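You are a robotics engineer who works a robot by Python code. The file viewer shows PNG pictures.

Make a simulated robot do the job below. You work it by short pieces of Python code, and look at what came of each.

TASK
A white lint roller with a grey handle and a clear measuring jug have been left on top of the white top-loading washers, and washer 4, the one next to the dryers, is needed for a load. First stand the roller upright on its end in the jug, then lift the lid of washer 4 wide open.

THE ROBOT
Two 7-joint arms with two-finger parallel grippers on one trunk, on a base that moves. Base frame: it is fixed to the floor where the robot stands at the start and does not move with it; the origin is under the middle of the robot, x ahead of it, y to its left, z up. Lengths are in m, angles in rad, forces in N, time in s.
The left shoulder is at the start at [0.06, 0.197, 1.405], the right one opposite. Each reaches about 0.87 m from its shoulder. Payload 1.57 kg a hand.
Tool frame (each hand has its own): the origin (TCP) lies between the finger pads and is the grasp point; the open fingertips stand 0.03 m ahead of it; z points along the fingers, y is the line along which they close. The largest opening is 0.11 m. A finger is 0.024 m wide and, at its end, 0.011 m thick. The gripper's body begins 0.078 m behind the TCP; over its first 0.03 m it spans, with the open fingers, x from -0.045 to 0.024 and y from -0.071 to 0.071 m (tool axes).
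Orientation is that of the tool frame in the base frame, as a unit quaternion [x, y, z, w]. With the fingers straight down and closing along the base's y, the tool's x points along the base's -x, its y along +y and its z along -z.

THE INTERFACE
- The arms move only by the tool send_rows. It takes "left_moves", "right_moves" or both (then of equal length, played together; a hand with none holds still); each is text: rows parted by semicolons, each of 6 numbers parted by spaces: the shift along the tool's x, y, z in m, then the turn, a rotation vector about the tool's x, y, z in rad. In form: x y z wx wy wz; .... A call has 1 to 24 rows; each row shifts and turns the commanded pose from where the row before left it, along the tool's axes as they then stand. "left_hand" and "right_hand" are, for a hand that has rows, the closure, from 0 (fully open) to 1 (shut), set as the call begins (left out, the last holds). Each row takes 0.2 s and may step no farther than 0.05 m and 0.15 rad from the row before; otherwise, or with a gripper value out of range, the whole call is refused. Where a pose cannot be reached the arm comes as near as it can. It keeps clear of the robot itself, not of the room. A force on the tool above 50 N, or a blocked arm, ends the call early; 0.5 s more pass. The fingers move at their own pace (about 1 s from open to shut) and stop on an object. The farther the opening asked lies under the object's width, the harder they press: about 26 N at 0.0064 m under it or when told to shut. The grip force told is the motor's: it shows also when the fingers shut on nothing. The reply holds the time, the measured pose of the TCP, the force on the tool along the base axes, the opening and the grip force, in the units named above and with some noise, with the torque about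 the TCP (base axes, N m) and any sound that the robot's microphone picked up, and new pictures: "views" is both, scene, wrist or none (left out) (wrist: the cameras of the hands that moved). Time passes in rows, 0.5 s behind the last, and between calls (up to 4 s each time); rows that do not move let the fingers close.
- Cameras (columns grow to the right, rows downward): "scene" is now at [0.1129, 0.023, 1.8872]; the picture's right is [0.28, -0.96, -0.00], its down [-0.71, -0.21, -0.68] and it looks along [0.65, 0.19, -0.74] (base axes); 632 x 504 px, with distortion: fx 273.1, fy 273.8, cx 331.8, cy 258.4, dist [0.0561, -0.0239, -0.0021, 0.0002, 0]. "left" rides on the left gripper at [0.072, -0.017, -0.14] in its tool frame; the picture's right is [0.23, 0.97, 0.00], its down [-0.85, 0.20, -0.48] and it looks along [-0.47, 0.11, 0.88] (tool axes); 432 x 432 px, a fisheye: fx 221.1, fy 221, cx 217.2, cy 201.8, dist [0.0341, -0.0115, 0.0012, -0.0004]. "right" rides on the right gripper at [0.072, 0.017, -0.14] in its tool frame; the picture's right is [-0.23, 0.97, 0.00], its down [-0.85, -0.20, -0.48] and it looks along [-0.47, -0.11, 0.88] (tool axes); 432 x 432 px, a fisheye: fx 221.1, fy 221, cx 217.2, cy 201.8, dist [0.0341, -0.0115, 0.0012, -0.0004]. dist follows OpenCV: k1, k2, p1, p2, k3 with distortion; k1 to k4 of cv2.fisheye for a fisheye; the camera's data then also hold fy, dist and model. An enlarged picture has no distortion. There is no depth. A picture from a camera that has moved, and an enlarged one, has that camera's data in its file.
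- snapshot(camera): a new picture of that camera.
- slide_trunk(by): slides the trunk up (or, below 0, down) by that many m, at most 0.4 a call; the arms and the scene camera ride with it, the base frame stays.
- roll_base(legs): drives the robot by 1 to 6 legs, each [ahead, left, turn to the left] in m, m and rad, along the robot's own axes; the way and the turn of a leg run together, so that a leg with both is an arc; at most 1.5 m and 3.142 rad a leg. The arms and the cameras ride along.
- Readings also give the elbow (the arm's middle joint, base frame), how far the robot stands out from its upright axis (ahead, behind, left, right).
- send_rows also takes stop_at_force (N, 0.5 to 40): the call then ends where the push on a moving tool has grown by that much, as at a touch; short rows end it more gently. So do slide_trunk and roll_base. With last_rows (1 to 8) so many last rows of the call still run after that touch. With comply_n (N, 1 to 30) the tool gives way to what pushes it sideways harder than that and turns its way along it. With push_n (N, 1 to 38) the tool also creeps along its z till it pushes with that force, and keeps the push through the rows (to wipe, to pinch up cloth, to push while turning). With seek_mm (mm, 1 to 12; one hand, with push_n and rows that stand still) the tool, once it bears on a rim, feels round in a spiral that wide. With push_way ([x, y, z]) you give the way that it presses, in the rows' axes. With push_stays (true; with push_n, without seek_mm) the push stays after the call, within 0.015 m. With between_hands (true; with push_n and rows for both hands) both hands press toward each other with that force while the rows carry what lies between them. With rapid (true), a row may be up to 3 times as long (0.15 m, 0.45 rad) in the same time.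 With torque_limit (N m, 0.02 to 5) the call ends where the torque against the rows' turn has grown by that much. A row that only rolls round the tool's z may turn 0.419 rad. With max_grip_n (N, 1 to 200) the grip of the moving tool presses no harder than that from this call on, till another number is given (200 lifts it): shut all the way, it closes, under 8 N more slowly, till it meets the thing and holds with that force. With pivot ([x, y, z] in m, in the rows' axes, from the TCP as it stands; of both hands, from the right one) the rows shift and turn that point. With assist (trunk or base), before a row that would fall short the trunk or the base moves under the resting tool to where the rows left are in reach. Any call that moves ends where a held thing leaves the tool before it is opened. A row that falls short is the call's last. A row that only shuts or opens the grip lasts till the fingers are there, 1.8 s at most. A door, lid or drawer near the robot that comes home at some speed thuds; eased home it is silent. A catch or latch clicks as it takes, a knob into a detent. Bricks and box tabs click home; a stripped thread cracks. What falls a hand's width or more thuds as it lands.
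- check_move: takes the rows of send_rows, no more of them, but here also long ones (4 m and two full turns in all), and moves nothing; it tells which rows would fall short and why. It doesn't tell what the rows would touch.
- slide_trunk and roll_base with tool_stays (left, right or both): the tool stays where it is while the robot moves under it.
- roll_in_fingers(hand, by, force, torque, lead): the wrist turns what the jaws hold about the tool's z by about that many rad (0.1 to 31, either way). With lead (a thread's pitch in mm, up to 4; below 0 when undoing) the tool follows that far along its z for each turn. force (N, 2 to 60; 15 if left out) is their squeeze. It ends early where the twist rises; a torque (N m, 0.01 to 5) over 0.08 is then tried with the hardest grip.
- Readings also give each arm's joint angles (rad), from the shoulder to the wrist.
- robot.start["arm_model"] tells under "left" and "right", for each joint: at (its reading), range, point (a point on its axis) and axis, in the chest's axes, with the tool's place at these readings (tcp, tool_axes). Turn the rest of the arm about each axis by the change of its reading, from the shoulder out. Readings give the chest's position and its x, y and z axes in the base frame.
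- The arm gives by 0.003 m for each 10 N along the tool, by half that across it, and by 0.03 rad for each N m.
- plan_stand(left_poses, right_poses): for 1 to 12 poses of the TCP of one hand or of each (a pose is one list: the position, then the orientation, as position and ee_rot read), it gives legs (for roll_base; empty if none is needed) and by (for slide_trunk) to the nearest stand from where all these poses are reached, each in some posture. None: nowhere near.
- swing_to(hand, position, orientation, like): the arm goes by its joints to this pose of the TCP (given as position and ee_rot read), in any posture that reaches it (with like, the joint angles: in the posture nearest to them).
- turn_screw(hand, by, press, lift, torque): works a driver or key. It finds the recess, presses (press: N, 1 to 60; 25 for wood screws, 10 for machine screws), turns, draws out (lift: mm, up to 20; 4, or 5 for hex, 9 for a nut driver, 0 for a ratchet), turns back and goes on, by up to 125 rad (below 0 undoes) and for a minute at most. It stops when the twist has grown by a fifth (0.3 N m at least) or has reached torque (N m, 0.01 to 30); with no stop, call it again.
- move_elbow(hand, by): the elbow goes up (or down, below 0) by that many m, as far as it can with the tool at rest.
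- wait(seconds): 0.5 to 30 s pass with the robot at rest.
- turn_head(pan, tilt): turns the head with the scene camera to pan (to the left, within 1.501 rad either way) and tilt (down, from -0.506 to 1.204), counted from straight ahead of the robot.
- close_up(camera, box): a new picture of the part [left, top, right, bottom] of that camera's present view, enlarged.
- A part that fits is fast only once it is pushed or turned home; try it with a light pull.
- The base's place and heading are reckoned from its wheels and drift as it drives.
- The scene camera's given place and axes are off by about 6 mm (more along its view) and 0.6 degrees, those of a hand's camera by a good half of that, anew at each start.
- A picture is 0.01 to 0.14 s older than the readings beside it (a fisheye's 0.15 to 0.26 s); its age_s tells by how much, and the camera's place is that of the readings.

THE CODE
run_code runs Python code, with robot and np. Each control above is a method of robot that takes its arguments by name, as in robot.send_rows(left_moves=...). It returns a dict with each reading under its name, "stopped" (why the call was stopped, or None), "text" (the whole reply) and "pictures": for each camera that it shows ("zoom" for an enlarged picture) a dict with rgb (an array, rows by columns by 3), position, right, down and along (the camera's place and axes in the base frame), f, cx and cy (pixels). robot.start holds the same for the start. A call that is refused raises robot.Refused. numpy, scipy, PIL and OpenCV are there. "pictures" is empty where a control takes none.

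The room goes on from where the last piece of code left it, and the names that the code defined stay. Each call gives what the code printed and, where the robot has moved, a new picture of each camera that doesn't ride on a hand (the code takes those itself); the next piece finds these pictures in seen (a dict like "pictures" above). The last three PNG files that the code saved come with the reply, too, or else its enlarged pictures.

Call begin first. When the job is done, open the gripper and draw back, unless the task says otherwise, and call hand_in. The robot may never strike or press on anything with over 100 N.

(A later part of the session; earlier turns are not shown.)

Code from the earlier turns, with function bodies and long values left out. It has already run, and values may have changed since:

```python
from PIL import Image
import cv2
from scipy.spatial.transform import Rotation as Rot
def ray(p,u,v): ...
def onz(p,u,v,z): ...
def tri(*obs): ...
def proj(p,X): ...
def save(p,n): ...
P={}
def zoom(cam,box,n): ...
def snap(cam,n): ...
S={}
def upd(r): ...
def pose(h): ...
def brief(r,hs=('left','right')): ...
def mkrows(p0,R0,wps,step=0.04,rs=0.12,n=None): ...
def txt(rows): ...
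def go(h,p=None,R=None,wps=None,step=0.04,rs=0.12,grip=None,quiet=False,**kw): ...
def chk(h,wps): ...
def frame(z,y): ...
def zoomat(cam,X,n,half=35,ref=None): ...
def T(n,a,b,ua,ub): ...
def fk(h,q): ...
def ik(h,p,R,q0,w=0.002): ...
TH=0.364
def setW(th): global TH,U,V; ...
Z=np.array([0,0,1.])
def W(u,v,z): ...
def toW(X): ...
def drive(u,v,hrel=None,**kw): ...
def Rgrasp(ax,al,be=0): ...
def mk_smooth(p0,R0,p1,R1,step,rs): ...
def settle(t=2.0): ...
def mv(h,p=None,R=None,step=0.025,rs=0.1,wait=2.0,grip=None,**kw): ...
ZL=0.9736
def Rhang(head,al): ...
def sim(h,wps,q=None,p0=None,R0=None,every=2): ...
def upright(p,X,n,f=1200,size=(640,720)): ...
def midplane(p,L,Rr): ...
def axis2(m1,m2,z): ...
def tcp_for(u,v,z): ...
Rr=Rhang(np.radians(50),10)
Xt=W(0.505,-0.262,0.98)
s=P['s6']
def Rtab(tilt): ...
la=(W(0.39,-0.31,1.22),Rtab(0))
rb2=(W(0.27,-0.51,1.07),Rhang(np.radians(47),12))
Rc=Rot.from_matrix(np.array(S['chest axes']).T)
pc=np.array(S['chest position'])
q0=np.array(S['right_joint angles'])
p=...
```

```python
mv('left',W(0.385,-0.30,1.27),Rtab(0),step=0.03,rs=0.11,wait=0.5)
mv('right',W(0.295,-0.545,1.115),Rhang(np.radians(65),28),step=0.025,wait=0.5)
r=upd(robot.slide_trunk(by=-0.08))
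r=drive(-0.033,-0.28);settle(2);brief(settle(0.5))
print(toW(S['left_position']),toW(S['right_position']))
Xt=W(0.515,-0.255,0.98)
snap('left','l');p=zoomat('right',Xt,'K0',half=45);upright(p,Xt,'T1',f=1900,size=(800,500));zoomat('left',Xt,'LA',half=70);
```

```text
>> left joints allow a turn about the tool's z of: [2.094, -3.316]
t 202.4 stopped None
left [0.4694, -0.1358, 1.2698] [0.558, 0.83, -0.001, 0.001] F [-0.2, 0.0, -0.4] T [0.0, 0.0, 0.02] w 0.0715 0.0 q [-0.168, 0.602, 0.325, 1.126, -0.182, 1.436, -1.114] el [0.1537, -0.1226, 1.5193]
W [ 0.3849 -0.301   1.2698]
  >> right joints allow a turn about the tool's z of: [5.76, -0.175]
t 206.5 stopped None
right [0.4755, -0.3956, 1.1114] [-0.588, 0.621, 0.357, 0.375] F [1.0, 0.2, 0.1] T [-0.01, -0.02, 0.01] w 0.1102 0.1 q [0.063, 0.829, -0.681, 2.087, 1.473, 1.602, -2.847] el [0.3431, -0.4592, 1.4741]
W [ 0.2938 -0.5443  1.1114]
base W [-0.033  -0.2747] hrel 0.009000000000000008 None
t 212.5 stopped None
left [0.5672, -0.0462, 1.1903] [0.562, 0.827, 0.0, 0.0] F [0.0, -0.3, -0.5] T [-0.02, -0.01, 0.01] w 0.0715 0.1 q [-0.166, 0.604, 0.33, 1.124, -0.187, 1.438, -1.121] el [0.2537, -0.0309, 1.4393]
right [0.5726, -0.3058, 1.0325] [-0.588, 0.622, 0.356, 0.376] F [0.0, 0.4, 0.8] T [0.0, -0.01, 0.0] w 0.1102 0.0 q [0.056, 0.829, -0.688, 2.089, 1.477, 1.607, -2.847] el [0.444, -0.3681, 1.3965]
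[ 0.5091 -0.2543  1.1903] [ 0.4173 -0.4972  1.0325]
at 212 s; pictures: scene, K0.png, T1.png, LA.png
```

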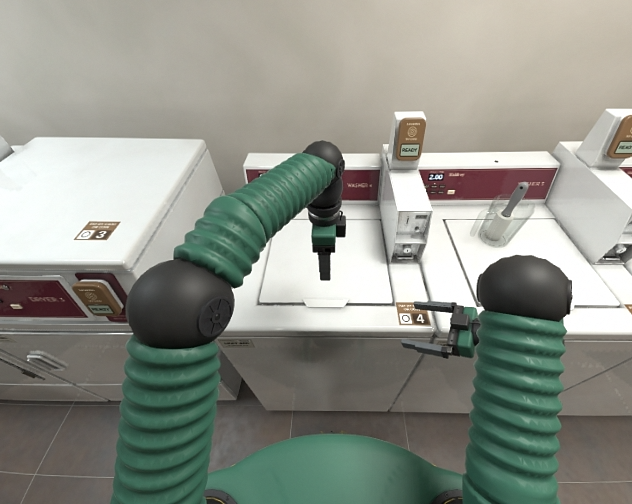

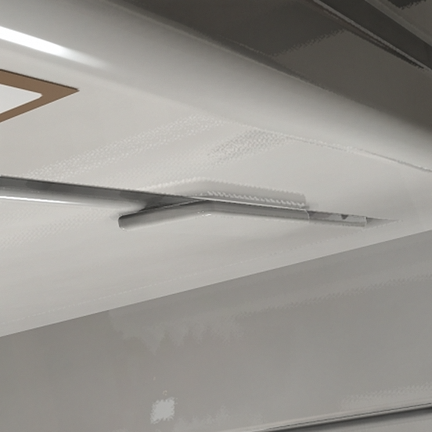

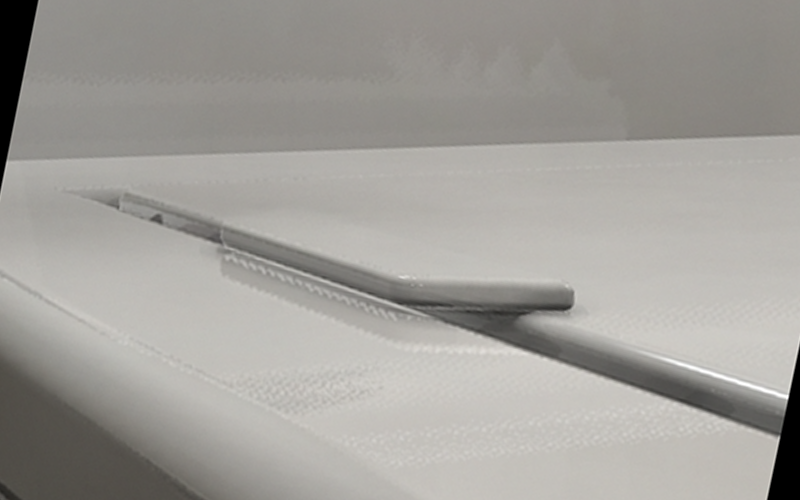

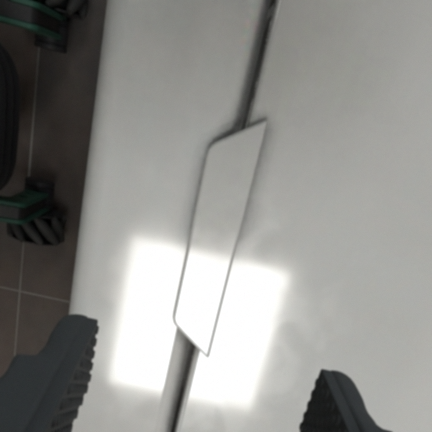

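```python
s=P['LA']
for n,uv in dict(RL=(267,121),RR=(208,355),FL=(208,150),FR=(174,318)).items(): print(n,toW(onz(s,*uv,0.98)))
print(toW(T('RR','LA','T1',(208,355),(573,284))))
mv('left',W(0.513,-0.256,1.045),Rtab(0),step=0.015,grip=0.45,wait=2.5)
snap('left','l');p=zoomat('right',Xt+0.015*Z,'K0',half=40);upright(p,Xt+0.015*Z,'T1',f=2200,size=(800,600));zoomat('left',Xt,'LB',half=90);
```

```text
RL [ 0.5279 -0.1871  0.98  ]
RR [ 0.5277 -0.3258  0.98  ]
FL [ 0.5003 -0.2079  0.98  ]
FR [ 0.5013 -0.3062  0.98  ]
RR [ 0.6063 -0.1041  0.9822] [0.0042, 0.0042]
[ 0.5238 -0.3226  0.9822]
  >> left joints allow a turn about the tool's z of: [2.269, -2.443]
t 218.4 stopped None
left [0.5716, -0.0462, 1.0447] [0.562, 0.827, 0.0, 0.0] F [0.0, -0.4, -0.2] T [-0.02, 0.02, 0.0] w 0.0601 0.1 q [-0.166, 0.738, 0.298, 1.375, -0.229, 1.061, -1.082] el [0.2816, -0.0223, 1.411]
W [ 0.5132 -0.2559  1.0447]
at 218 s; pictures: scene, K0.png, T1.png, LB.png
```

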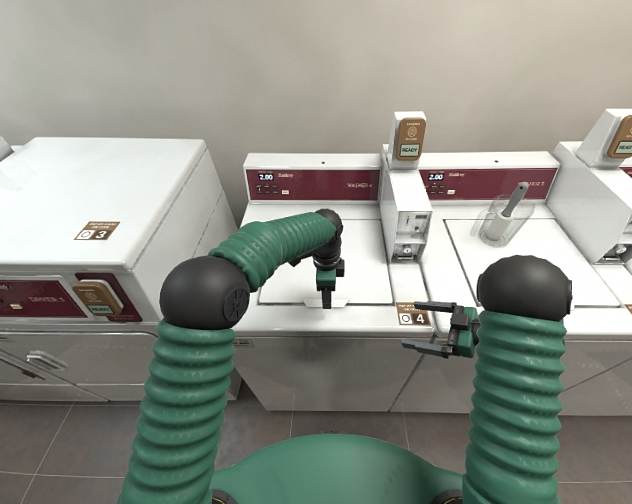

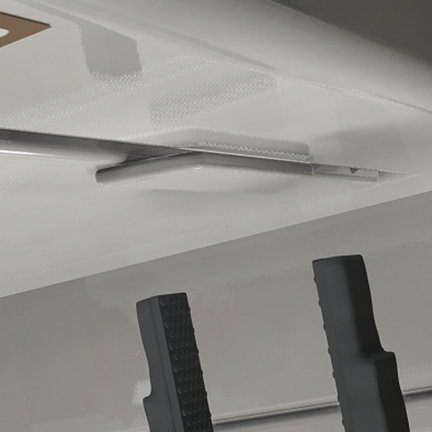

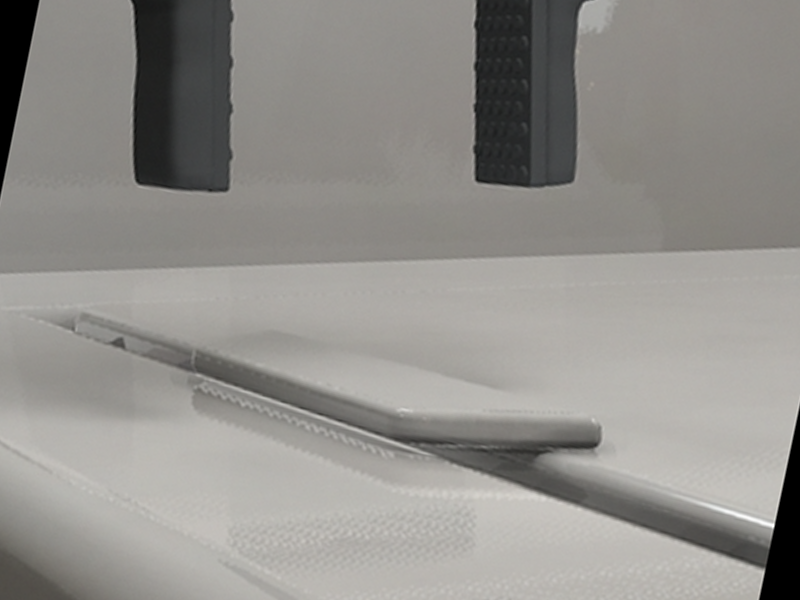

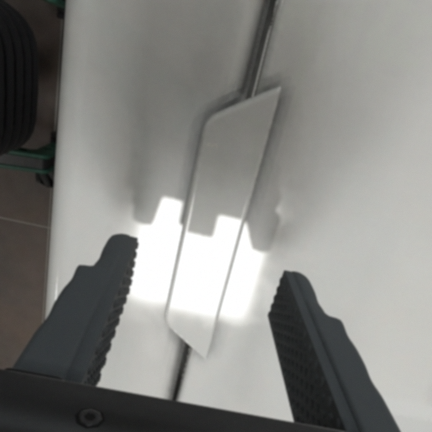

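```python
s=P['LB']
for n,uv in dict(RL=(281,87),RR=(207,358),FL=(203,125),FR=(166,315)).items(): print(n,toW(onz(s,*uv,0.98)))
print(toW(T('RL','LA','LB',(267,121),(281,87))),toW(T('RR','LA','LB',(208,355),(207,358))))
mv('left',W(0.5135,-0.256,1.018),Rtab(0),step=0.008,grip=0.6,wait=1.5)
p0,R0=pose('left')
r=go('left',W(0.5135,-0.256,0.998),Rtab(0),step=0.001,stop_at_force=3)
brief(settle(1.5),('left',));print(toW(S['left_position']))
def look(X,half=40):
    p=zoomat('right',X,'K0',half=half);upright(p,X,'T1',f=2200*40/half,size=(800,600));snap('left','l');zoom('left',[130,110,310,290],'LB')
look(Xt+0.01*Z)
```

```text
RL [ 0.5276 -0.1869  0.98  ]
RR [ 0.528  -0.3247  0.98  ]
FL [ 0.4995 -0.2082  0.98  ]
FR [ 0.501  -0.3029  0.98  ]
RL [0.5602 0.0235 0.9732] [0.0001, 0.0001]
RR [ 0.6122 -0.1067  0.9763] [0.0003, 0.0003]
[ 0.5286 -0.187   0.9732] [ 0.5283 -0.3273  0.9763]
  >> left joints allow a turn about the tool's z of: [2.269, -2.269]
t 221.7 stopped None
left [0.5715, -0.0459, 1.0171] [0.559, 0.829, -0.001, -0.002] F [0.5, -0.2, -0.8] T [-0.04, 0.01, 0.02] w 0.0445 0.1 q [-0.173, 0.78, 0.288, 1.395, -0.239, 1.002, -1.065] el [0.288, -0.017, 1.402]
W [ 0.5132 -0.2556  1.0171]
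t 225.9 stopped stopped in row 19 (left hand): the force on the tool changed by as much as was asked; the commanded pose now lies on the row's line, as far along as the tool got
left [0.571, -0.0476, 1.0031] [0.558, 0.83, 0.0, 0.003] F [-0.2, 0.1, 1.1] T [0.02, -0.01, 0.01] w 0.0445 0.1 q [-0.175, 0.799, 0.284, 1.41, -0.246, 0.958, -1.059] el [0.2919, -0.0227, 1.3951]
  >> left joints allow a turn about the tool's z of: [2.269, -2.269]
  >> stopped in row 19 (left hand): the force on the tool changed by as much as was asked; the commanded pose now lies on the row's line, as far along as the tool got
t 227.4 stopped None
left [0.571, -0.0476, 1.0031] [0.558, 0.83, 0.0, 0.003] F [-0.7, -0.2, 0.5] T [0.01, -0.03, -0.01] w 0.0444 0.1 q [-0.175, 0.799, 0.284, 1.41, -0.246, 0.958, -1.059] el [0.2919, -0.0227, 1.3951]
[ 0.5121 -0.257   1.0031]
at 227 s; pictures: scene, T1.png, l.png, LB.png
```

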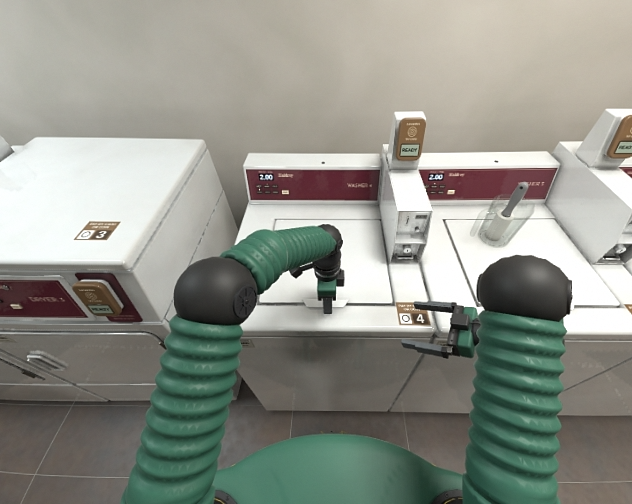

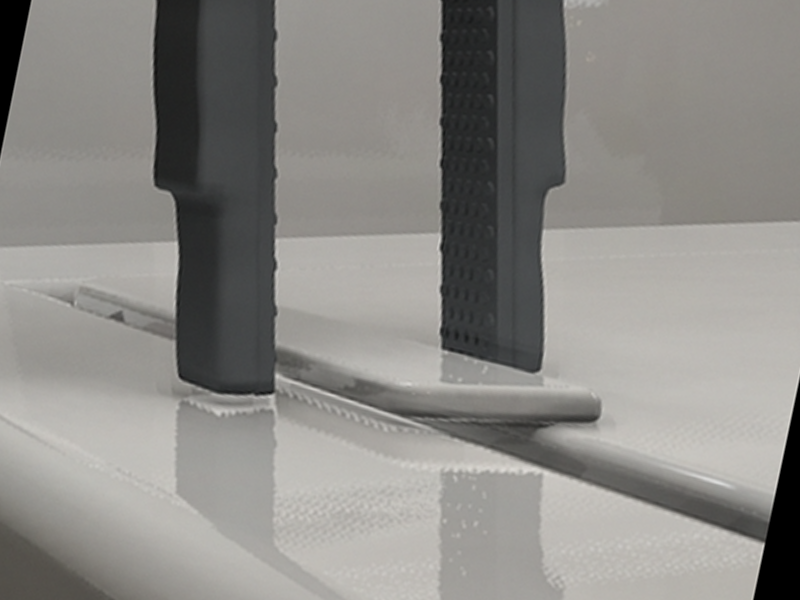

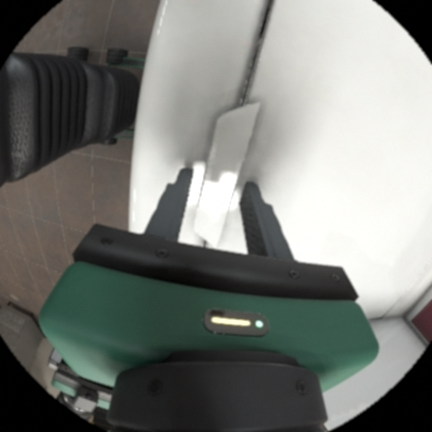

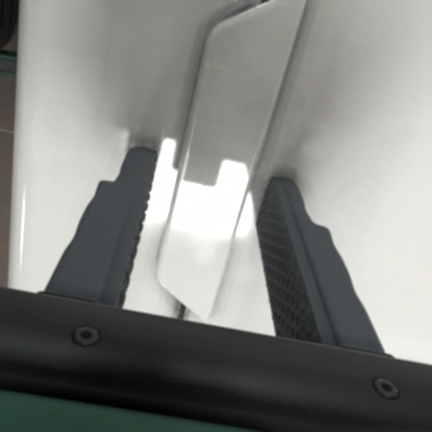

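```python
p0,R0=pose('left')
go('left',p0+0.0018*U+0.0002*Z,R0,step=0.001,quiet=True)
r=upd(robot.send_rows(left_moves='0 0 0 0 0 0',left_hand=1.0));brief(r,('left',))
r=settle(2);brief(r,('left',));print(toW(r['left_position']),toW(r['left_force']))
look(Xt+0.01*Z)
```

```text
t 228.7 stopped None
left [0.5724, -0.0472, 1.0048] [0.558, 0.83, -0.001, 0.001] F [-4.6, -1.7, 1.3] T [-0.03, -0.03, -0.01] w 0.0285 25.7 q [-0.173, 0.808, 0.284, 1.395, -0.244, 0.972, -1.065] el [0.2963, -0.0178, 1.395]
  >> left joints allow a turn about the tool's z of: [2.269, -2.269]
t 230.7 stopped None
left [0.5724, -0.0472, 1.0047] [0.559, 0.829, -0.001, 0.001] F [-3.5, -0.7, 2.2] T [-0.18, 0.4, -0.04] w 0.0285 26.0 q [-0.173, 0.808, 0.286, 1.395, -0.244, 0.974, -1.066] el [0.2963, -0.0178, 1.395]
[ 0.5135 -0.2572  1.0047] [-3.5087  0.6552  2.2   ]
at 231 s; pictures: scene, T1.png, l.png, LB.png
```

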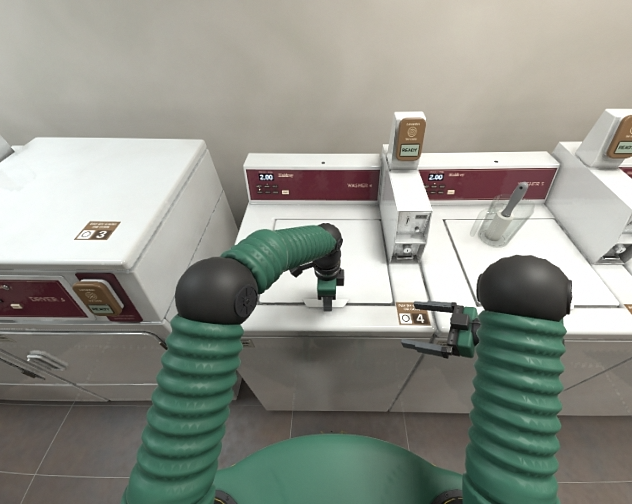

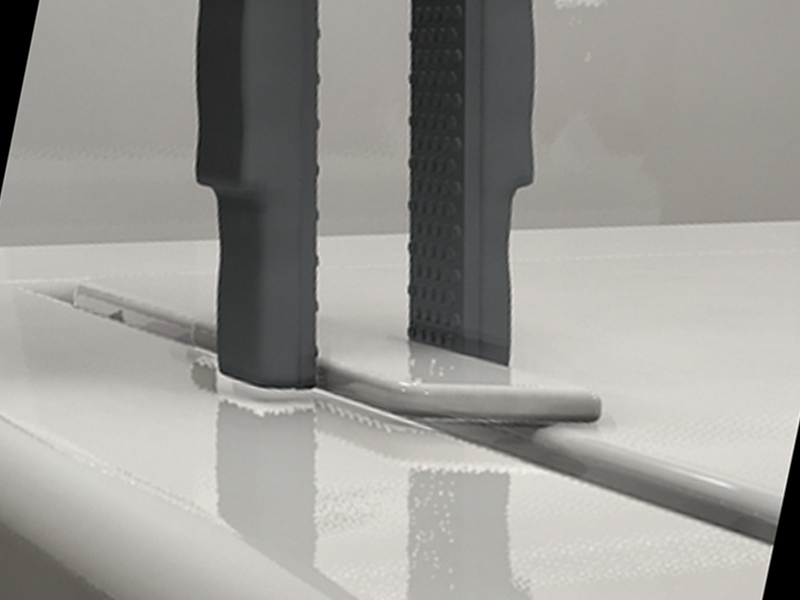

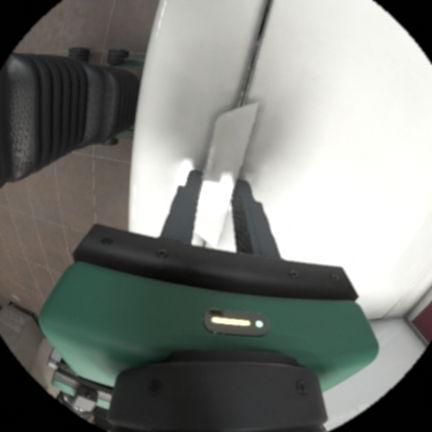

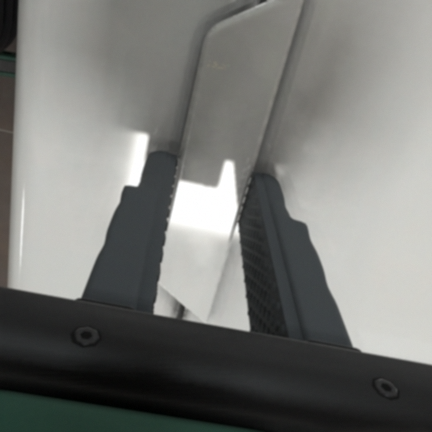

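```python
pP,RP=pose('left')
r=go('left',pP+0.008*Z+0.0003*U,RP,step=0.001,stop_at_force=20)
r=settle(1.5);brief(r,('left',));print(toW(r['left_position']),toW(r['left_force']))
look(Xt+0.015*Z)
```

```text
t 232.8 stopped None
left [0.5722, -0.0473, 1.007] [0.559, 0.829, -0.006, -0.001] F [-1.9, -3.1, -9.5] T [-0.14, 0.17, -0.04] w 0.0285 25.7 q [-0.169, 0.803, 0.288, 1.391, -0.239, 0.988, -1.072] el [0.2925, -0.0199, 1.397]
  >> left joints allow a turn about the tool's z of: [2.269, -2.269]
t 234.3 stopped None
left [0.5722, -0.0473, 1.0071] [0.559, 0.829, -0.006, -0.001] F [-2.7, -2.8, -9.6] T [-0.13, 0.2, -0.07] w 0.0285 25.8 q [-0.169, 0.803, 0.288, 1.391, -0.239, 0.99, -1.072] el [0.2925, -0.0199, 1.397]
[ 0.5133 -0.2572  1.0071] [-3.5492 -1.5917 -9.6   ]
at 234 s; pictures: scene, T1.png, l.png, LB.png
```

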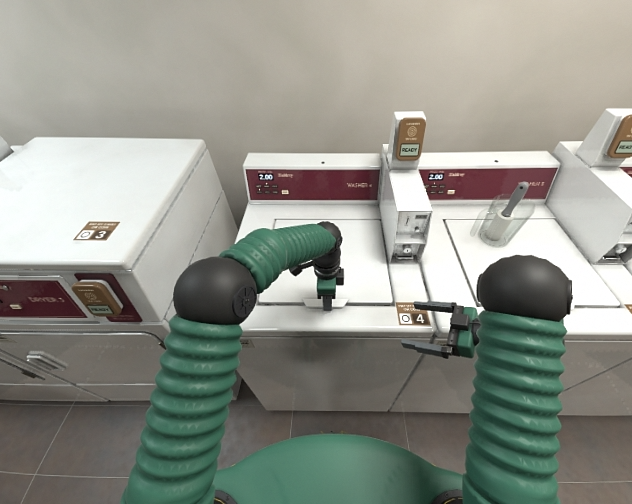

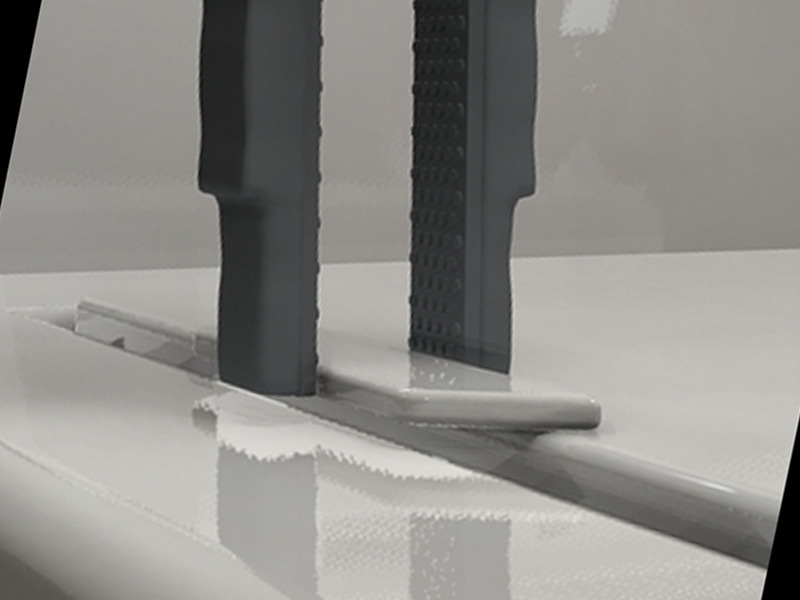

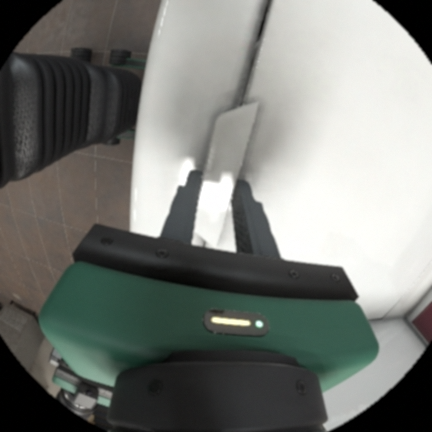

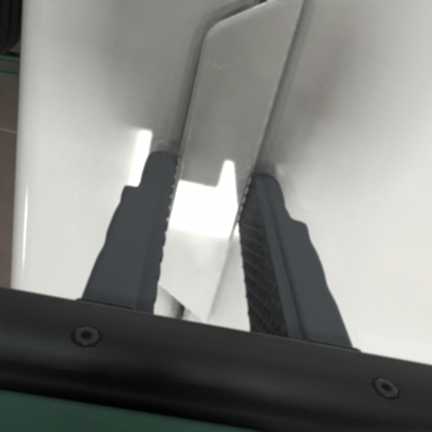

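```python
HU,HZ=0.895,0.962
def arcpose(p,R,dphi):
    Q=Rot.from_rotvec(V*dphi);h=W(HU,0,HZ);return h+Q.apply(p-h),Q*R
def phi_of(p,pref):
    a=toW(p);b=toW(pref);return np.degrees(np.arctan2(a[2]-HZ,HU-a[0])-np.arctan2(b[2]-HZ,HU-b[0]))
def liftstep(deg,n=6,k=0.00015):
    p0,R0=pose('left');ph=np.radians(phi_of(p0,pP));rad=np.cos(ph)*U-np.sin(ph)*Z
    Fr=np.array(S['left_force'])@rad-9.6*np.sin(ph)*0.5
    w=[]
    for i in range(1,n+1):
        s=(1-np.cos(np.pi*i/n))/2;p,R=arcpose(p0,R0,np.radians(deg)*s);w.append((p+rad*Fr*k*s,R))
    r=go('left',wps=w,step=1,rs=1,quiet=True)
    if r['stopped']:print(r['stopped'])
    r=settle(0.6);p,R=pose('left');zt=toW(R.apply([0,0,1]))
    print('phi %.1f tool %.1f'%(phi_of(p,pP),np.degrees(np.arctan2(-zt[0],-zt[2]))),toW(p),'F',toW(r['left_force']).round(1),'T',toW(r['left_torque']).round(2),r['left_gripper_width'])
    return r
for i in range(3):
    r=liftstep(1.3)
    if r['left_gripper_width']<0.026:break
look(Xt+0.03*Z)
Rp=Rhang(np.radians(35),35);zp=Rp.apply([0,0,1])
sim('right',[(W(0.44,-0.46,1.05),Rp),(W(0.526,-0.40,1.012),Rp)]);
```

```text
phi 1.7 tool 1.7 [ 0.5148 -0.2566  1.016 ] F [-4.8 -1.2 -8.3] T [0.08 0.36 0.03] 0.0285
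phi 3.0 tool 3.1 [ 0.5152 -0.2582  1.0246] F [-3.7 -1.4 -9.7] T [-0.04  0.18  0.01] 0.0285
phi 4.4 tool 4.1 [ 0.5168 -0.2573  1.0342] F [-2.9  0.3 -9.7] T [-0.09  0.24  0.01] 0.0285
[ 0.03  0.8  -0.69  2.13  1.52  1.57 -2.83] 0.0 elbow [ 0.27 -0.5   1.4 ]
[-0.14  0.62 -0.72  2.37  1.77  1.32 -2.74] 0.0 elbow [ 0.23 -0.47  1.44]
[-0.28  0.5  -0.72  2.48  1.97  1.12 -2.69] 0.0 elbow [ 0.2  -0.45  1.46]
--
[-0.31  0.55 -0.68  2.42  2.05  1.1  -2.67] 0.0 elbow [ 0.21 -0.44  1.45]
[-0.37  0.71 -0.56  2.22  2.21  1.01 -2.59] 0.0 elbow [ 0.25 -0.41  1.42]
--
at 240 s; pictures: scene, T1.png, l.png, LB.png
```

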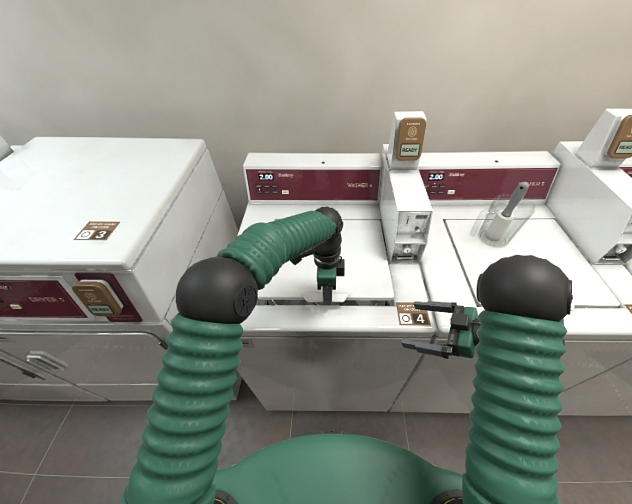

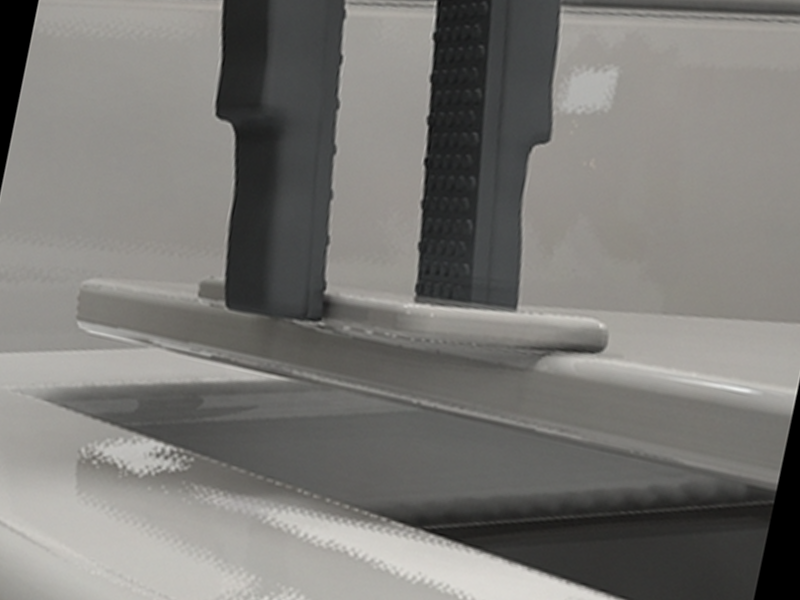

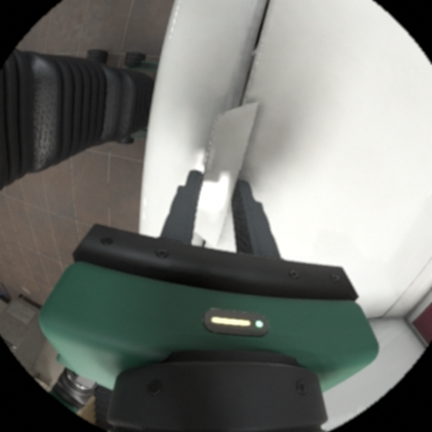

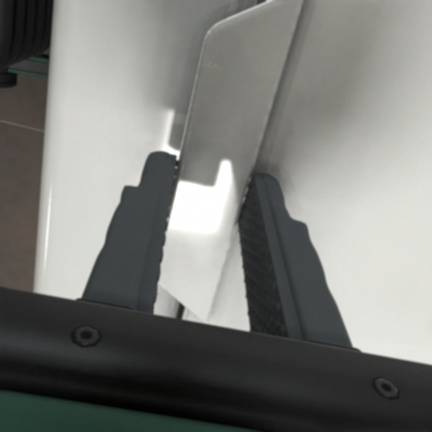

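```python
mv('right',W(0.465,-0.445,1.035),Rp,step=0.006,rs=0.035,grip=1.0,wait=1.0)
r=settle(0.5);print(toW(r['left_force']),r['left_gripper_width'])
for i in range(4):
    r=liftstep(1.4)
    if r['left_gripper_width']<0.026:break
snap('left','l');snap('right','r');zoomat('scene',W(0.5,-0.36,1.03),'K2',half=50);
```

```text
>> right joints allow a turn about the tool's z of: [5.934, -0.349]
t 246.8 stopped None
right [0.5967, -0.2403, 1.0345] [-0.422, 0.779, 0.222, 0.407] F [-0.3, -0.2, 0.4] T [0.05, -0.01, -0.02] w 0.0001 18.0 q [-0.274, 0.567, -0.642, 2.417, 2.058, 1.103, -2.69] el [0.3612, -0.3246, 1.4536]
W [ 0.4641 -0.4454  1.0345]
[ -4.5144  -1.3117 -10.2   ] 0.0285
phi 5.9 tool 5.5 [ 0.5184 -0.258   1.0442] F [-0.3 -0.8 -9.2] T [-0.02  0.16  0.02] 0.0285
phi 7.2 tool 7.0 [ 0.5197 -0.2555  1.0524] F [-3.  -2.1 -9.2] T [-0.06  0.18  0.05] 0.0285
phi 8.3 tool 8.3 [ 0.5209 -0.2554  1.0602] F [-2.1 -2.6 -9.6] T [-0.03  0.2  -0.02] 0.0285
phi 9.9 tool 9.6 [ 0.5231 -0.2577  1.0704] F [-3.  -1.9 -8.2] T [-0.02  0.14  0.01] 0.0285
at 255 s; pictures: scene, l.png, r.png, K2.png
```

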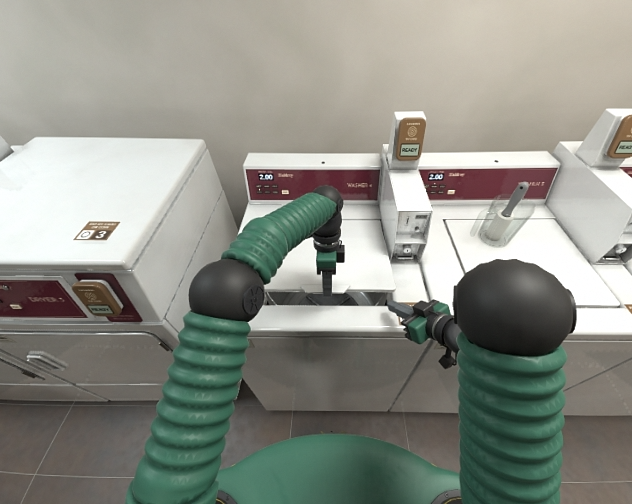

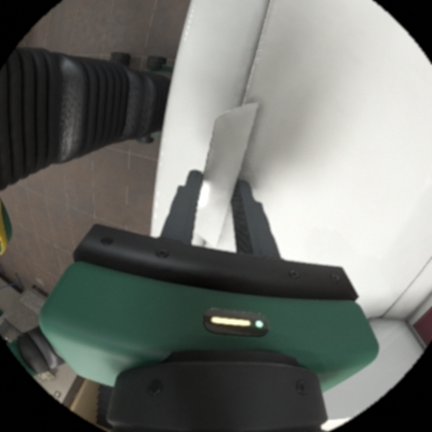

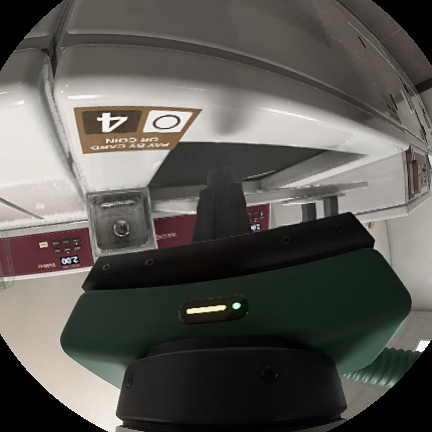

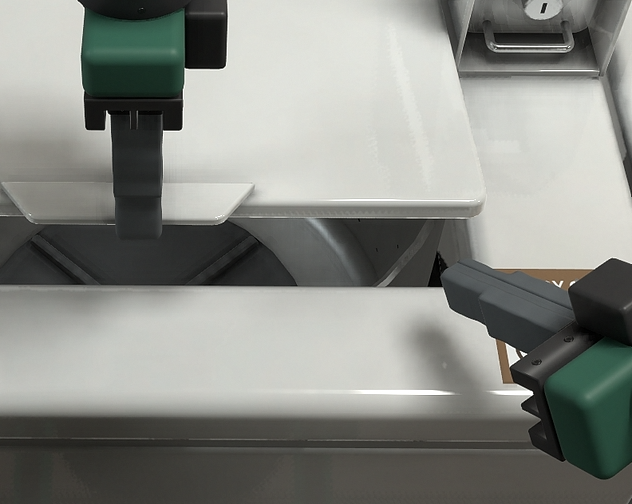

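```python
for i in range(2): r=liftstep(1.4)
mv('right',W(0.49,-0.425,1.012),Rp,step=0.005,stop_at_force=4,wait=0.5)
mv('right',W(0.531,-0.397,1.003),Rp,step=0.005,stop_at_force=4,wait=1)
print(toW(S['left_force']))
snap('right','r');zoomat('scene',W(0.5,-0.36,1.03),'K2',half=40);
```

```text
phi 11.3 tool 11.0 [ 0.5263 -0.2569  1.0798] F [ -1.6  -2.4 -10.2] T [-0.01  0.26  0.02] 0.0285
phi 12.9 tool 12.6 [ 0.5294 -0.2563  1.09  ] F [-4.2 -2.4 -8.8] T [ 0.02  0.16 -0.02] 0.0285
t 262.3 stopped None
right [0.6142, -0.2127, 1.0115] [-0.425, 0.779, 0.219, 0.406] F [-0.2, 0.1, -0.4] T [0.0, -0.03, -0.02] w 0.0001 18.2 q [-0.323, 0.668, -0.597, 2.334, 2.166, 1.091, -2.677] el [0.3811, -0.3032, 1.4295]
  >> right joints allow a turn about the tool's z of: [6.283, -0.349]
t 262.8 stopped None
right [0.6142, -0.2128, 1.0115] [-0.425, 0.779, 0.219, 0.406] F [0.0, 1.0, 0.5] T [0.01, 0.01, -0.01] w 0.0001 17.9 q [-0.323, 0.668, -0.597, 2.334, 2.166, 1.089, -2.677] el [0.3811, -0.3032, 1.4295]
W [ 0.4906 -0.4264  1.0115]
t 266.3 stopped None
right [0.6401, -0.1693, 1.0056] [-0.423, 0.781, 0.221, 0.403] F [1.4, -0.1, 0.4] T [-0.02, -0.05, -0.01] w 0.0001 18.2 q [-0.368, 0.724, -0.541, 2.199, 2.227, 0.997, -2.595] el [0.3789, -0.286, 1.4191]
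  >> right joints allow a turn about the tool's z of: [6.283, -0.524]
t 267.3 stopped None
right [0.6401, -0.1694, 1.0057] [-0.422, 0.782, 0.219, 0.403] F [0.5, 0.4, 0.4] T [0.0, 0.02, 0.01] w 0.0001 17.2 q [-0.368, 0.724, -0.541, 2.199, 2.227, 0.997, -2.595] el [0.3789, -0.286, 1.4191]
W [ 0.5308 -0.3958  1.0057]
[-5.5367 -1.9787 -8.8   ]
at 267 s; pictures: scene, r.png, K2.png
```

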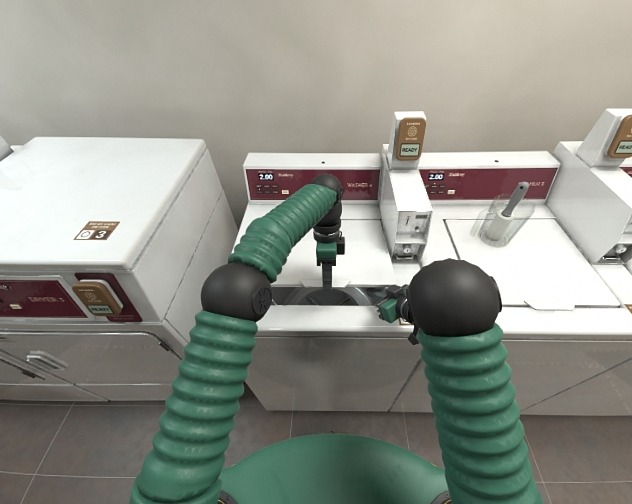

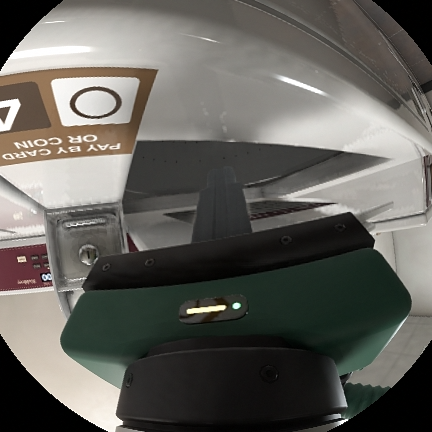

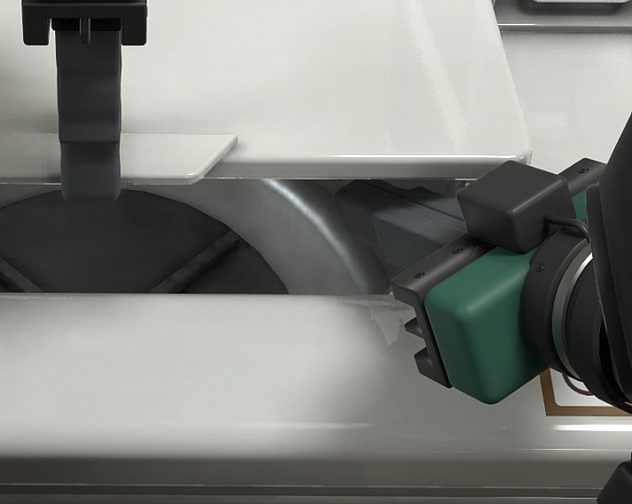

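```python
p0,R0=pose('right')
r=go('right',p0+0.022*Z,R0,step=0.001,stop_at_force=5)
r=settle(1.5);print('R',toW(r['right_position']),toW(r['right_force']),'L',toW(r['left_position']),toW(r['left_force']),r['left_gripper_width'])
zoomat('scene',W(0.5,-0.36,1.03),'K2',half=40);
```

```text
t 270.8 stopped stopped in row 15 (right hand): the force on the tool changed by as much as was asked; the commanded pose now lies on the row's line, as far along as the tool got
right [0.642, -0.1702, 1.0149] [-0.421, 0.782, 0.22, 0.405] F [-1.1, -1.0, -3.9] T [0.13, -0.04, -0.05] w 0.0001 17.4 q [-0.372, 0.689, -0.55, 2.208, 2.204, 0.981, -2.576] el [0.3738, -0.2929, 1.4251]
  >> right joints allow a turn about the tool's z of: [6.283, -0.524]
  >> stopped in row 15 (right hand): the force on the tool changed by as much as was asked; the commanded pose now lies on the row's line, as far along as the tool got
R [ 0.5323 -0.3973  1.0147] [-2.0248 -0.4798 -7.    ] L [ 0.5288 -0.2559  1.0906] [-1.6512  0.9867 -1.9   ] 0.0285
at 272 s; pictures: scene, K2.png
```

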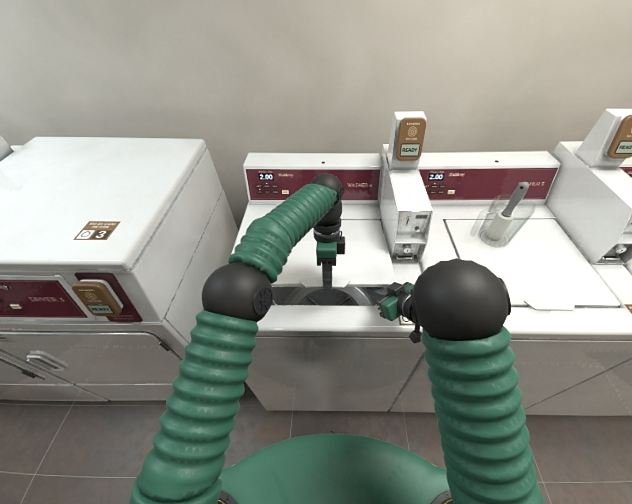

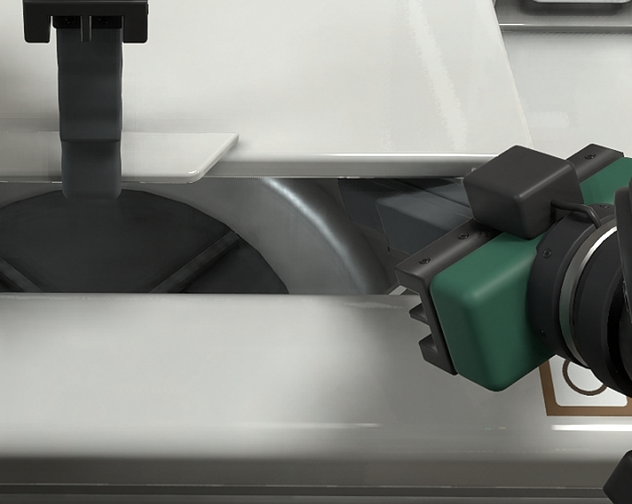

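```python
r=upd(robot.send_rows(left_moves='0 0 0 0 0 0;0 0 0 0 0 0',left_hand=0.68));settle(0.5)
r=upd(robot.send_rows(left_moves='0 0 0 0 0 0;0 0 0 0 0 0',left_hand=0.42))
r=settle(1.5);print('R',toW(r['right_position']),toW(r['right_force']),'L',toW(r['left_position']),toW(r['left_force']),r['left_gripper_width'])
HU,HZ=0.895,0.966
TA,TB,TC=np.array([0.395,0.0076]),np.array([0.395,0.0136]),np.array([0.376,-0.007])
def lid2w(rn,phi,v=-0.256):
    ph=np.radians(phi);return W(HU-rn[0]*np.cos(ph)+rn[1]*np.sin(ph),v,HZ+rn[0]*np.sin(ph)+rn[1]*np.cos(ph))
def cage(phi,tau,w,d=0.05,gap=0.0,rF=None):
    th=np.radians(phi+tau);y=np.array([-np.cos(th),np.sin(th)]);z=np.array([-np.sin(th),-np.cos(th)])
    if th<=np.pi/2: F=y*min(TA@y,TC@y)+z*(TB@z+d)
    else: F=np.array([TB[0]-d if rF is None else rF,TC[1]])
    F=F-gap*y
    return lid2w(F-0.03*z+w/2*y,phi),Rtab(tau)
w=0.064
pin=cage(12.9,38,w,d=0.05,gap=0.008);ppre=cage(12.9,38,w,d=-0.02,gap=0.008)
print(toW(pin[0]),toW(ppre[0]))
p0,R0=pose('left');up=(p0-0.03*R0.apply([0,0,1]),R0)
sim('left',[up,ppre,pin,cage(25,38,w),cage(40,38,w),cage(52,38,w)]);
snap('left','l');
```

```text
R [ 0.5305 -0.3959  1.0143] [-3.2874 -0.4036 -8.5   ] L [ 0.5288 -0.2561  1.0907] [-0.5393 -0.5377  0.4   ] 0.0638
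[ 0.5406 -0.256   1.0636] [ 0.4975 -0.256   1.1188]
[-0.2   0.99  0.32  0.73 -0.18  1.66 -1.17] 0.0 elbow [ 0.3  -0.14  1.35]
[-0.21  1.01  0.32  0.64 -0.18  1.72 -1.17] 0.0 elbow [ 0.3  -0.15  1.34]
--
[-0.2   0.93  0.32  0.78 -0.18  1.62 -1.16] 0.0 elbow [ 0.29 -0.14  1.36]
[-0.17  0.59  0.3   1.38 -0.24  1.09 -1.06] 0.0 elbow [ 0.22 -0.12  1.44]
[-0.32  0.33  0.18  1.87 -0.53  0.55 -0.71] 0.0 elbow [ 0.15 -0.12  1.49]
[-0.52  0.27 -0.01  2.05 -0.94  0.37 -0.25] 0.0 elbow [ 0.13 -0.13  1.49]
--
[-0.54  0.37 -0.07  2.   -1.02  0.31 -0.18] 0.0 elbow [ 0.15 -0.15  1.48]
[-0.57  0.48 -0.13  1.94 -1.08  0.25 -0.11] 0.0 elbow [ 0.18 -0.17  1.46]
--
[-0.48  0.45 -0.03  1.9  -0.97  0.31 -0.26] 0.0 elbow [ 0.18 -0.15  1.47]
[-0.31  0.41  0.15  1.74 -0.74  0.48 -0.58] 0.0 elbow [ 0.17 -0.13  1.47]
--
[-0.27  0.42  0.2   1.65 -0.67  0.54 -0.67] 0.0 elbow [ 0.18 -0.13  1.47]
[-0.2   0.5   0.28  1.35 -0.56  0.75 -0.88] 0.0 elbow [ 0.2  -0.12  1.46]
--
[-0.19  0.54  0.29  1.24 -0.54  0.81 -0.92] 0.0 elbow [ 0.21 -0.12  1.45]
[-0.21  0.74  0.32  0.78 -0.51  1.05 -1.07] 0.0 elbow [ 0.25 -0.14  1.41]
--
at 277 s; pictures: scene, l.png
```

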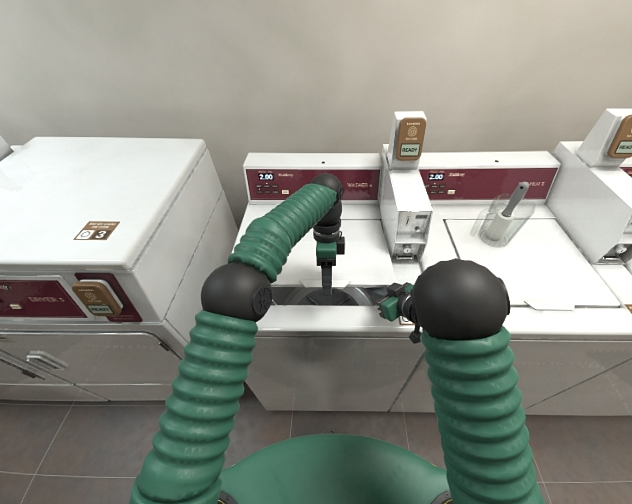

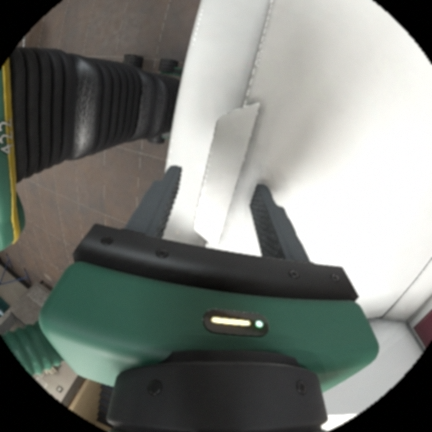

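```python
mv('left',p0-0.025*R0.apply([0,0,1]),R0,step=0.005,wait=0.5)
mv('left',*ppre,step=0.006,rs=0.04,wait=1.5)
print('R',toW(S['right_position']),toW(S['right_force']))
def overlay(p,phi,n):
    im=p['rgb'].copy()
    for rn,c,vs in [(TB,(255,0,0),(-0.208,-0.304)),(TC,(0,0,255),(-0.06,-0.45)),((0.367,TB[1]),(0,160,0),(-0.187,-0.326))]:
        for q in proj(p,[lid2w(rn,phi,v) for v in np.linspace(*vs,25)]):
            if abs(q).max()<2000: cv2.circle(im,(int(round(q[0])),int(round(q[1]))),1,c,-1)
    Image.fromarray(im).save(n+'.png')
snap('left','l');p=zoom('left',[100,40,320,260],'LB');overlay(p,12.9,'ov')
```

```text
>> left joints allow a turn about the tool's z of: [1.92, -4.363]
t 278.8 stopped None
left [0.5921, -0.0375, 1.1154] [0.556, 0.824, -0.092, -0.063] F [0.3, -1.0, 0.3] T [-0.02, 0.0, 0.0] w 0.0638 0.1 q [-0.202, 0.984, 0.318, 0.7, -0.178, 1.686, -1.171] el [0.3265, -0.0234, 1.3455]
W [ 0.5354 -0.2555  1.1154]
  >> left joints allow a turn about the tool's z of: [2.967, -1.396]
t 288.0 stopped None
left [0.5558, -0.0526, 1.1191] [0.531, 0.782, 0.27, 0.182] F [1.2, 0.8, 0.0] T [0.01, 0.0, 0.02] w 0.0638 0.1 q [-0.536, 0.257, -0.028, 2.058, -0.935, 0.368, -0.262] el [0.1615, -0.0788, 1.4942]
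W [ 0.4961 -0.256   1.1191]
R [ 0.5305 -0.3958  1.0143] [-3.362  -0.5892 -9.    ]
at 288 s; pictures: scene, l.png, LB.png, ov.png
```

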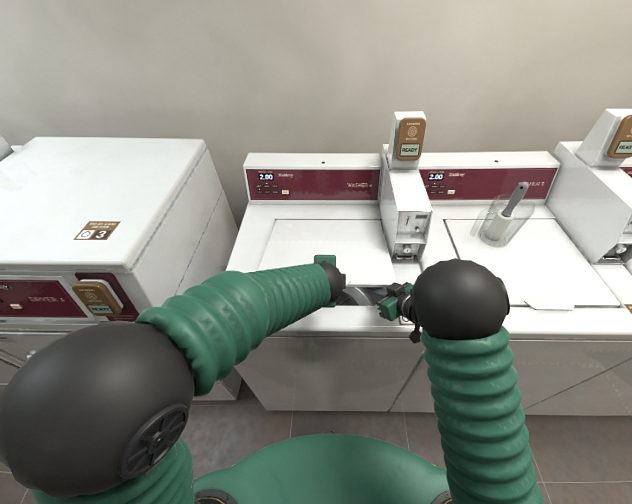

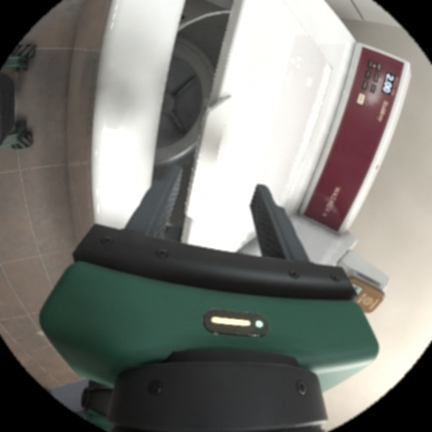

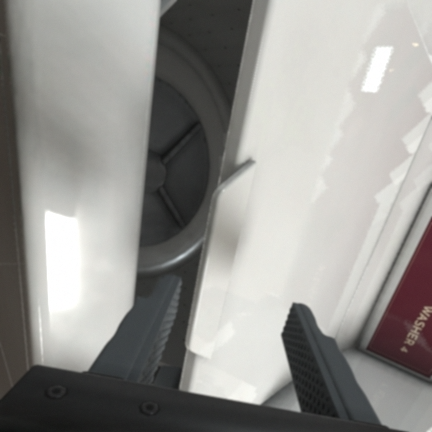

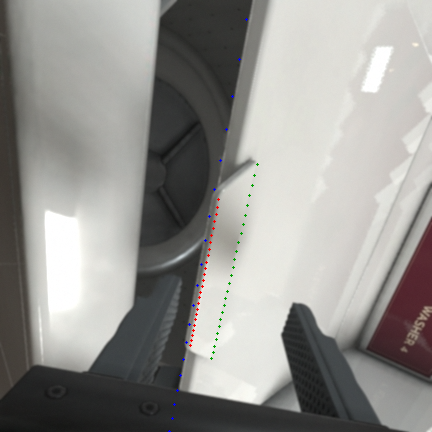

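```python
r=mv('left',*pin,step=0.005,stop_at_force=5,wait=1)
if not r['stopped']:
    ws=[cage(12.9,38,w,gap=g_) for g_ in (0.006,0.004,0.002,0.001,0)]+[cage(ph,38,w) for ph in np.linspace(13.2,20,14)]
    r=go('left',wps=ws,step=1,rs=1,stop_at_force=25)
    r=settle(1.5);print('R',toW(r['right_position']),toW(r['right_force']),'L',toW(r['left_position']),toW(r['left_force']))
snap('left','l');p=zoom('left',[100,40,320,260],'LB');overlay(p,20,'ov')
```

```text
t 292.8 stopped None
left [0.598, -0.0364, 1.0628] [0.527, 0.786, 0.268, 0.183] F [0.0, -0.4, 0.2] T [0.0, 0.0, -0.01] w 0.0638 0.0 q [-0.503, 0.469, -0.054, 1.944, -1.138, 0.274, -0.065] el [0.224, -0.081, 1.4636]
  >> left joints allow a turn about the tool's z of: [2.967, 0.0]
t 293.8 stopped None
left [0.5979, -0.0365, 1.0632] [0.527, 0.786, 0.268, 0.183] F [-0.6, -0.2, -0.1] T [-0.04, -0.02, -0.04] w 0.0638 0.1 q [-0.503, 0.469, -0.054, 1.944, -1.14, 0.274, -0.065] el [0.2209, -0.0827, 1.4653]
W [ 0.5412 -0.2568  1.0632]
t 298.0 stopped None
left [0.6095, -0.0295, 1.1095] [0.529, 0.784, 0.268, 0.184] F [-7.7, -4.2, -7.2] T [-0.08, -0.02, 0.13] w 0.066 5.9 q [-0.33, 0.417, 0.134, 1.85, -0.904, 0.393, -0.38] el [0.2117, -0.061, 1.4733]
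  >> left joints allow a turn about the tool's z of: [2.793, -1.047]
R [ 0.5305 -0.3966  1.0182] [-0.0182  0.2229 -0.4   ] L [ 0.5547 -0.2546  1.1097] [-7.9849 -0.0252 -7.1   ]
at 300 s; pictures: scene, l.png, LB.png, ov.png
```

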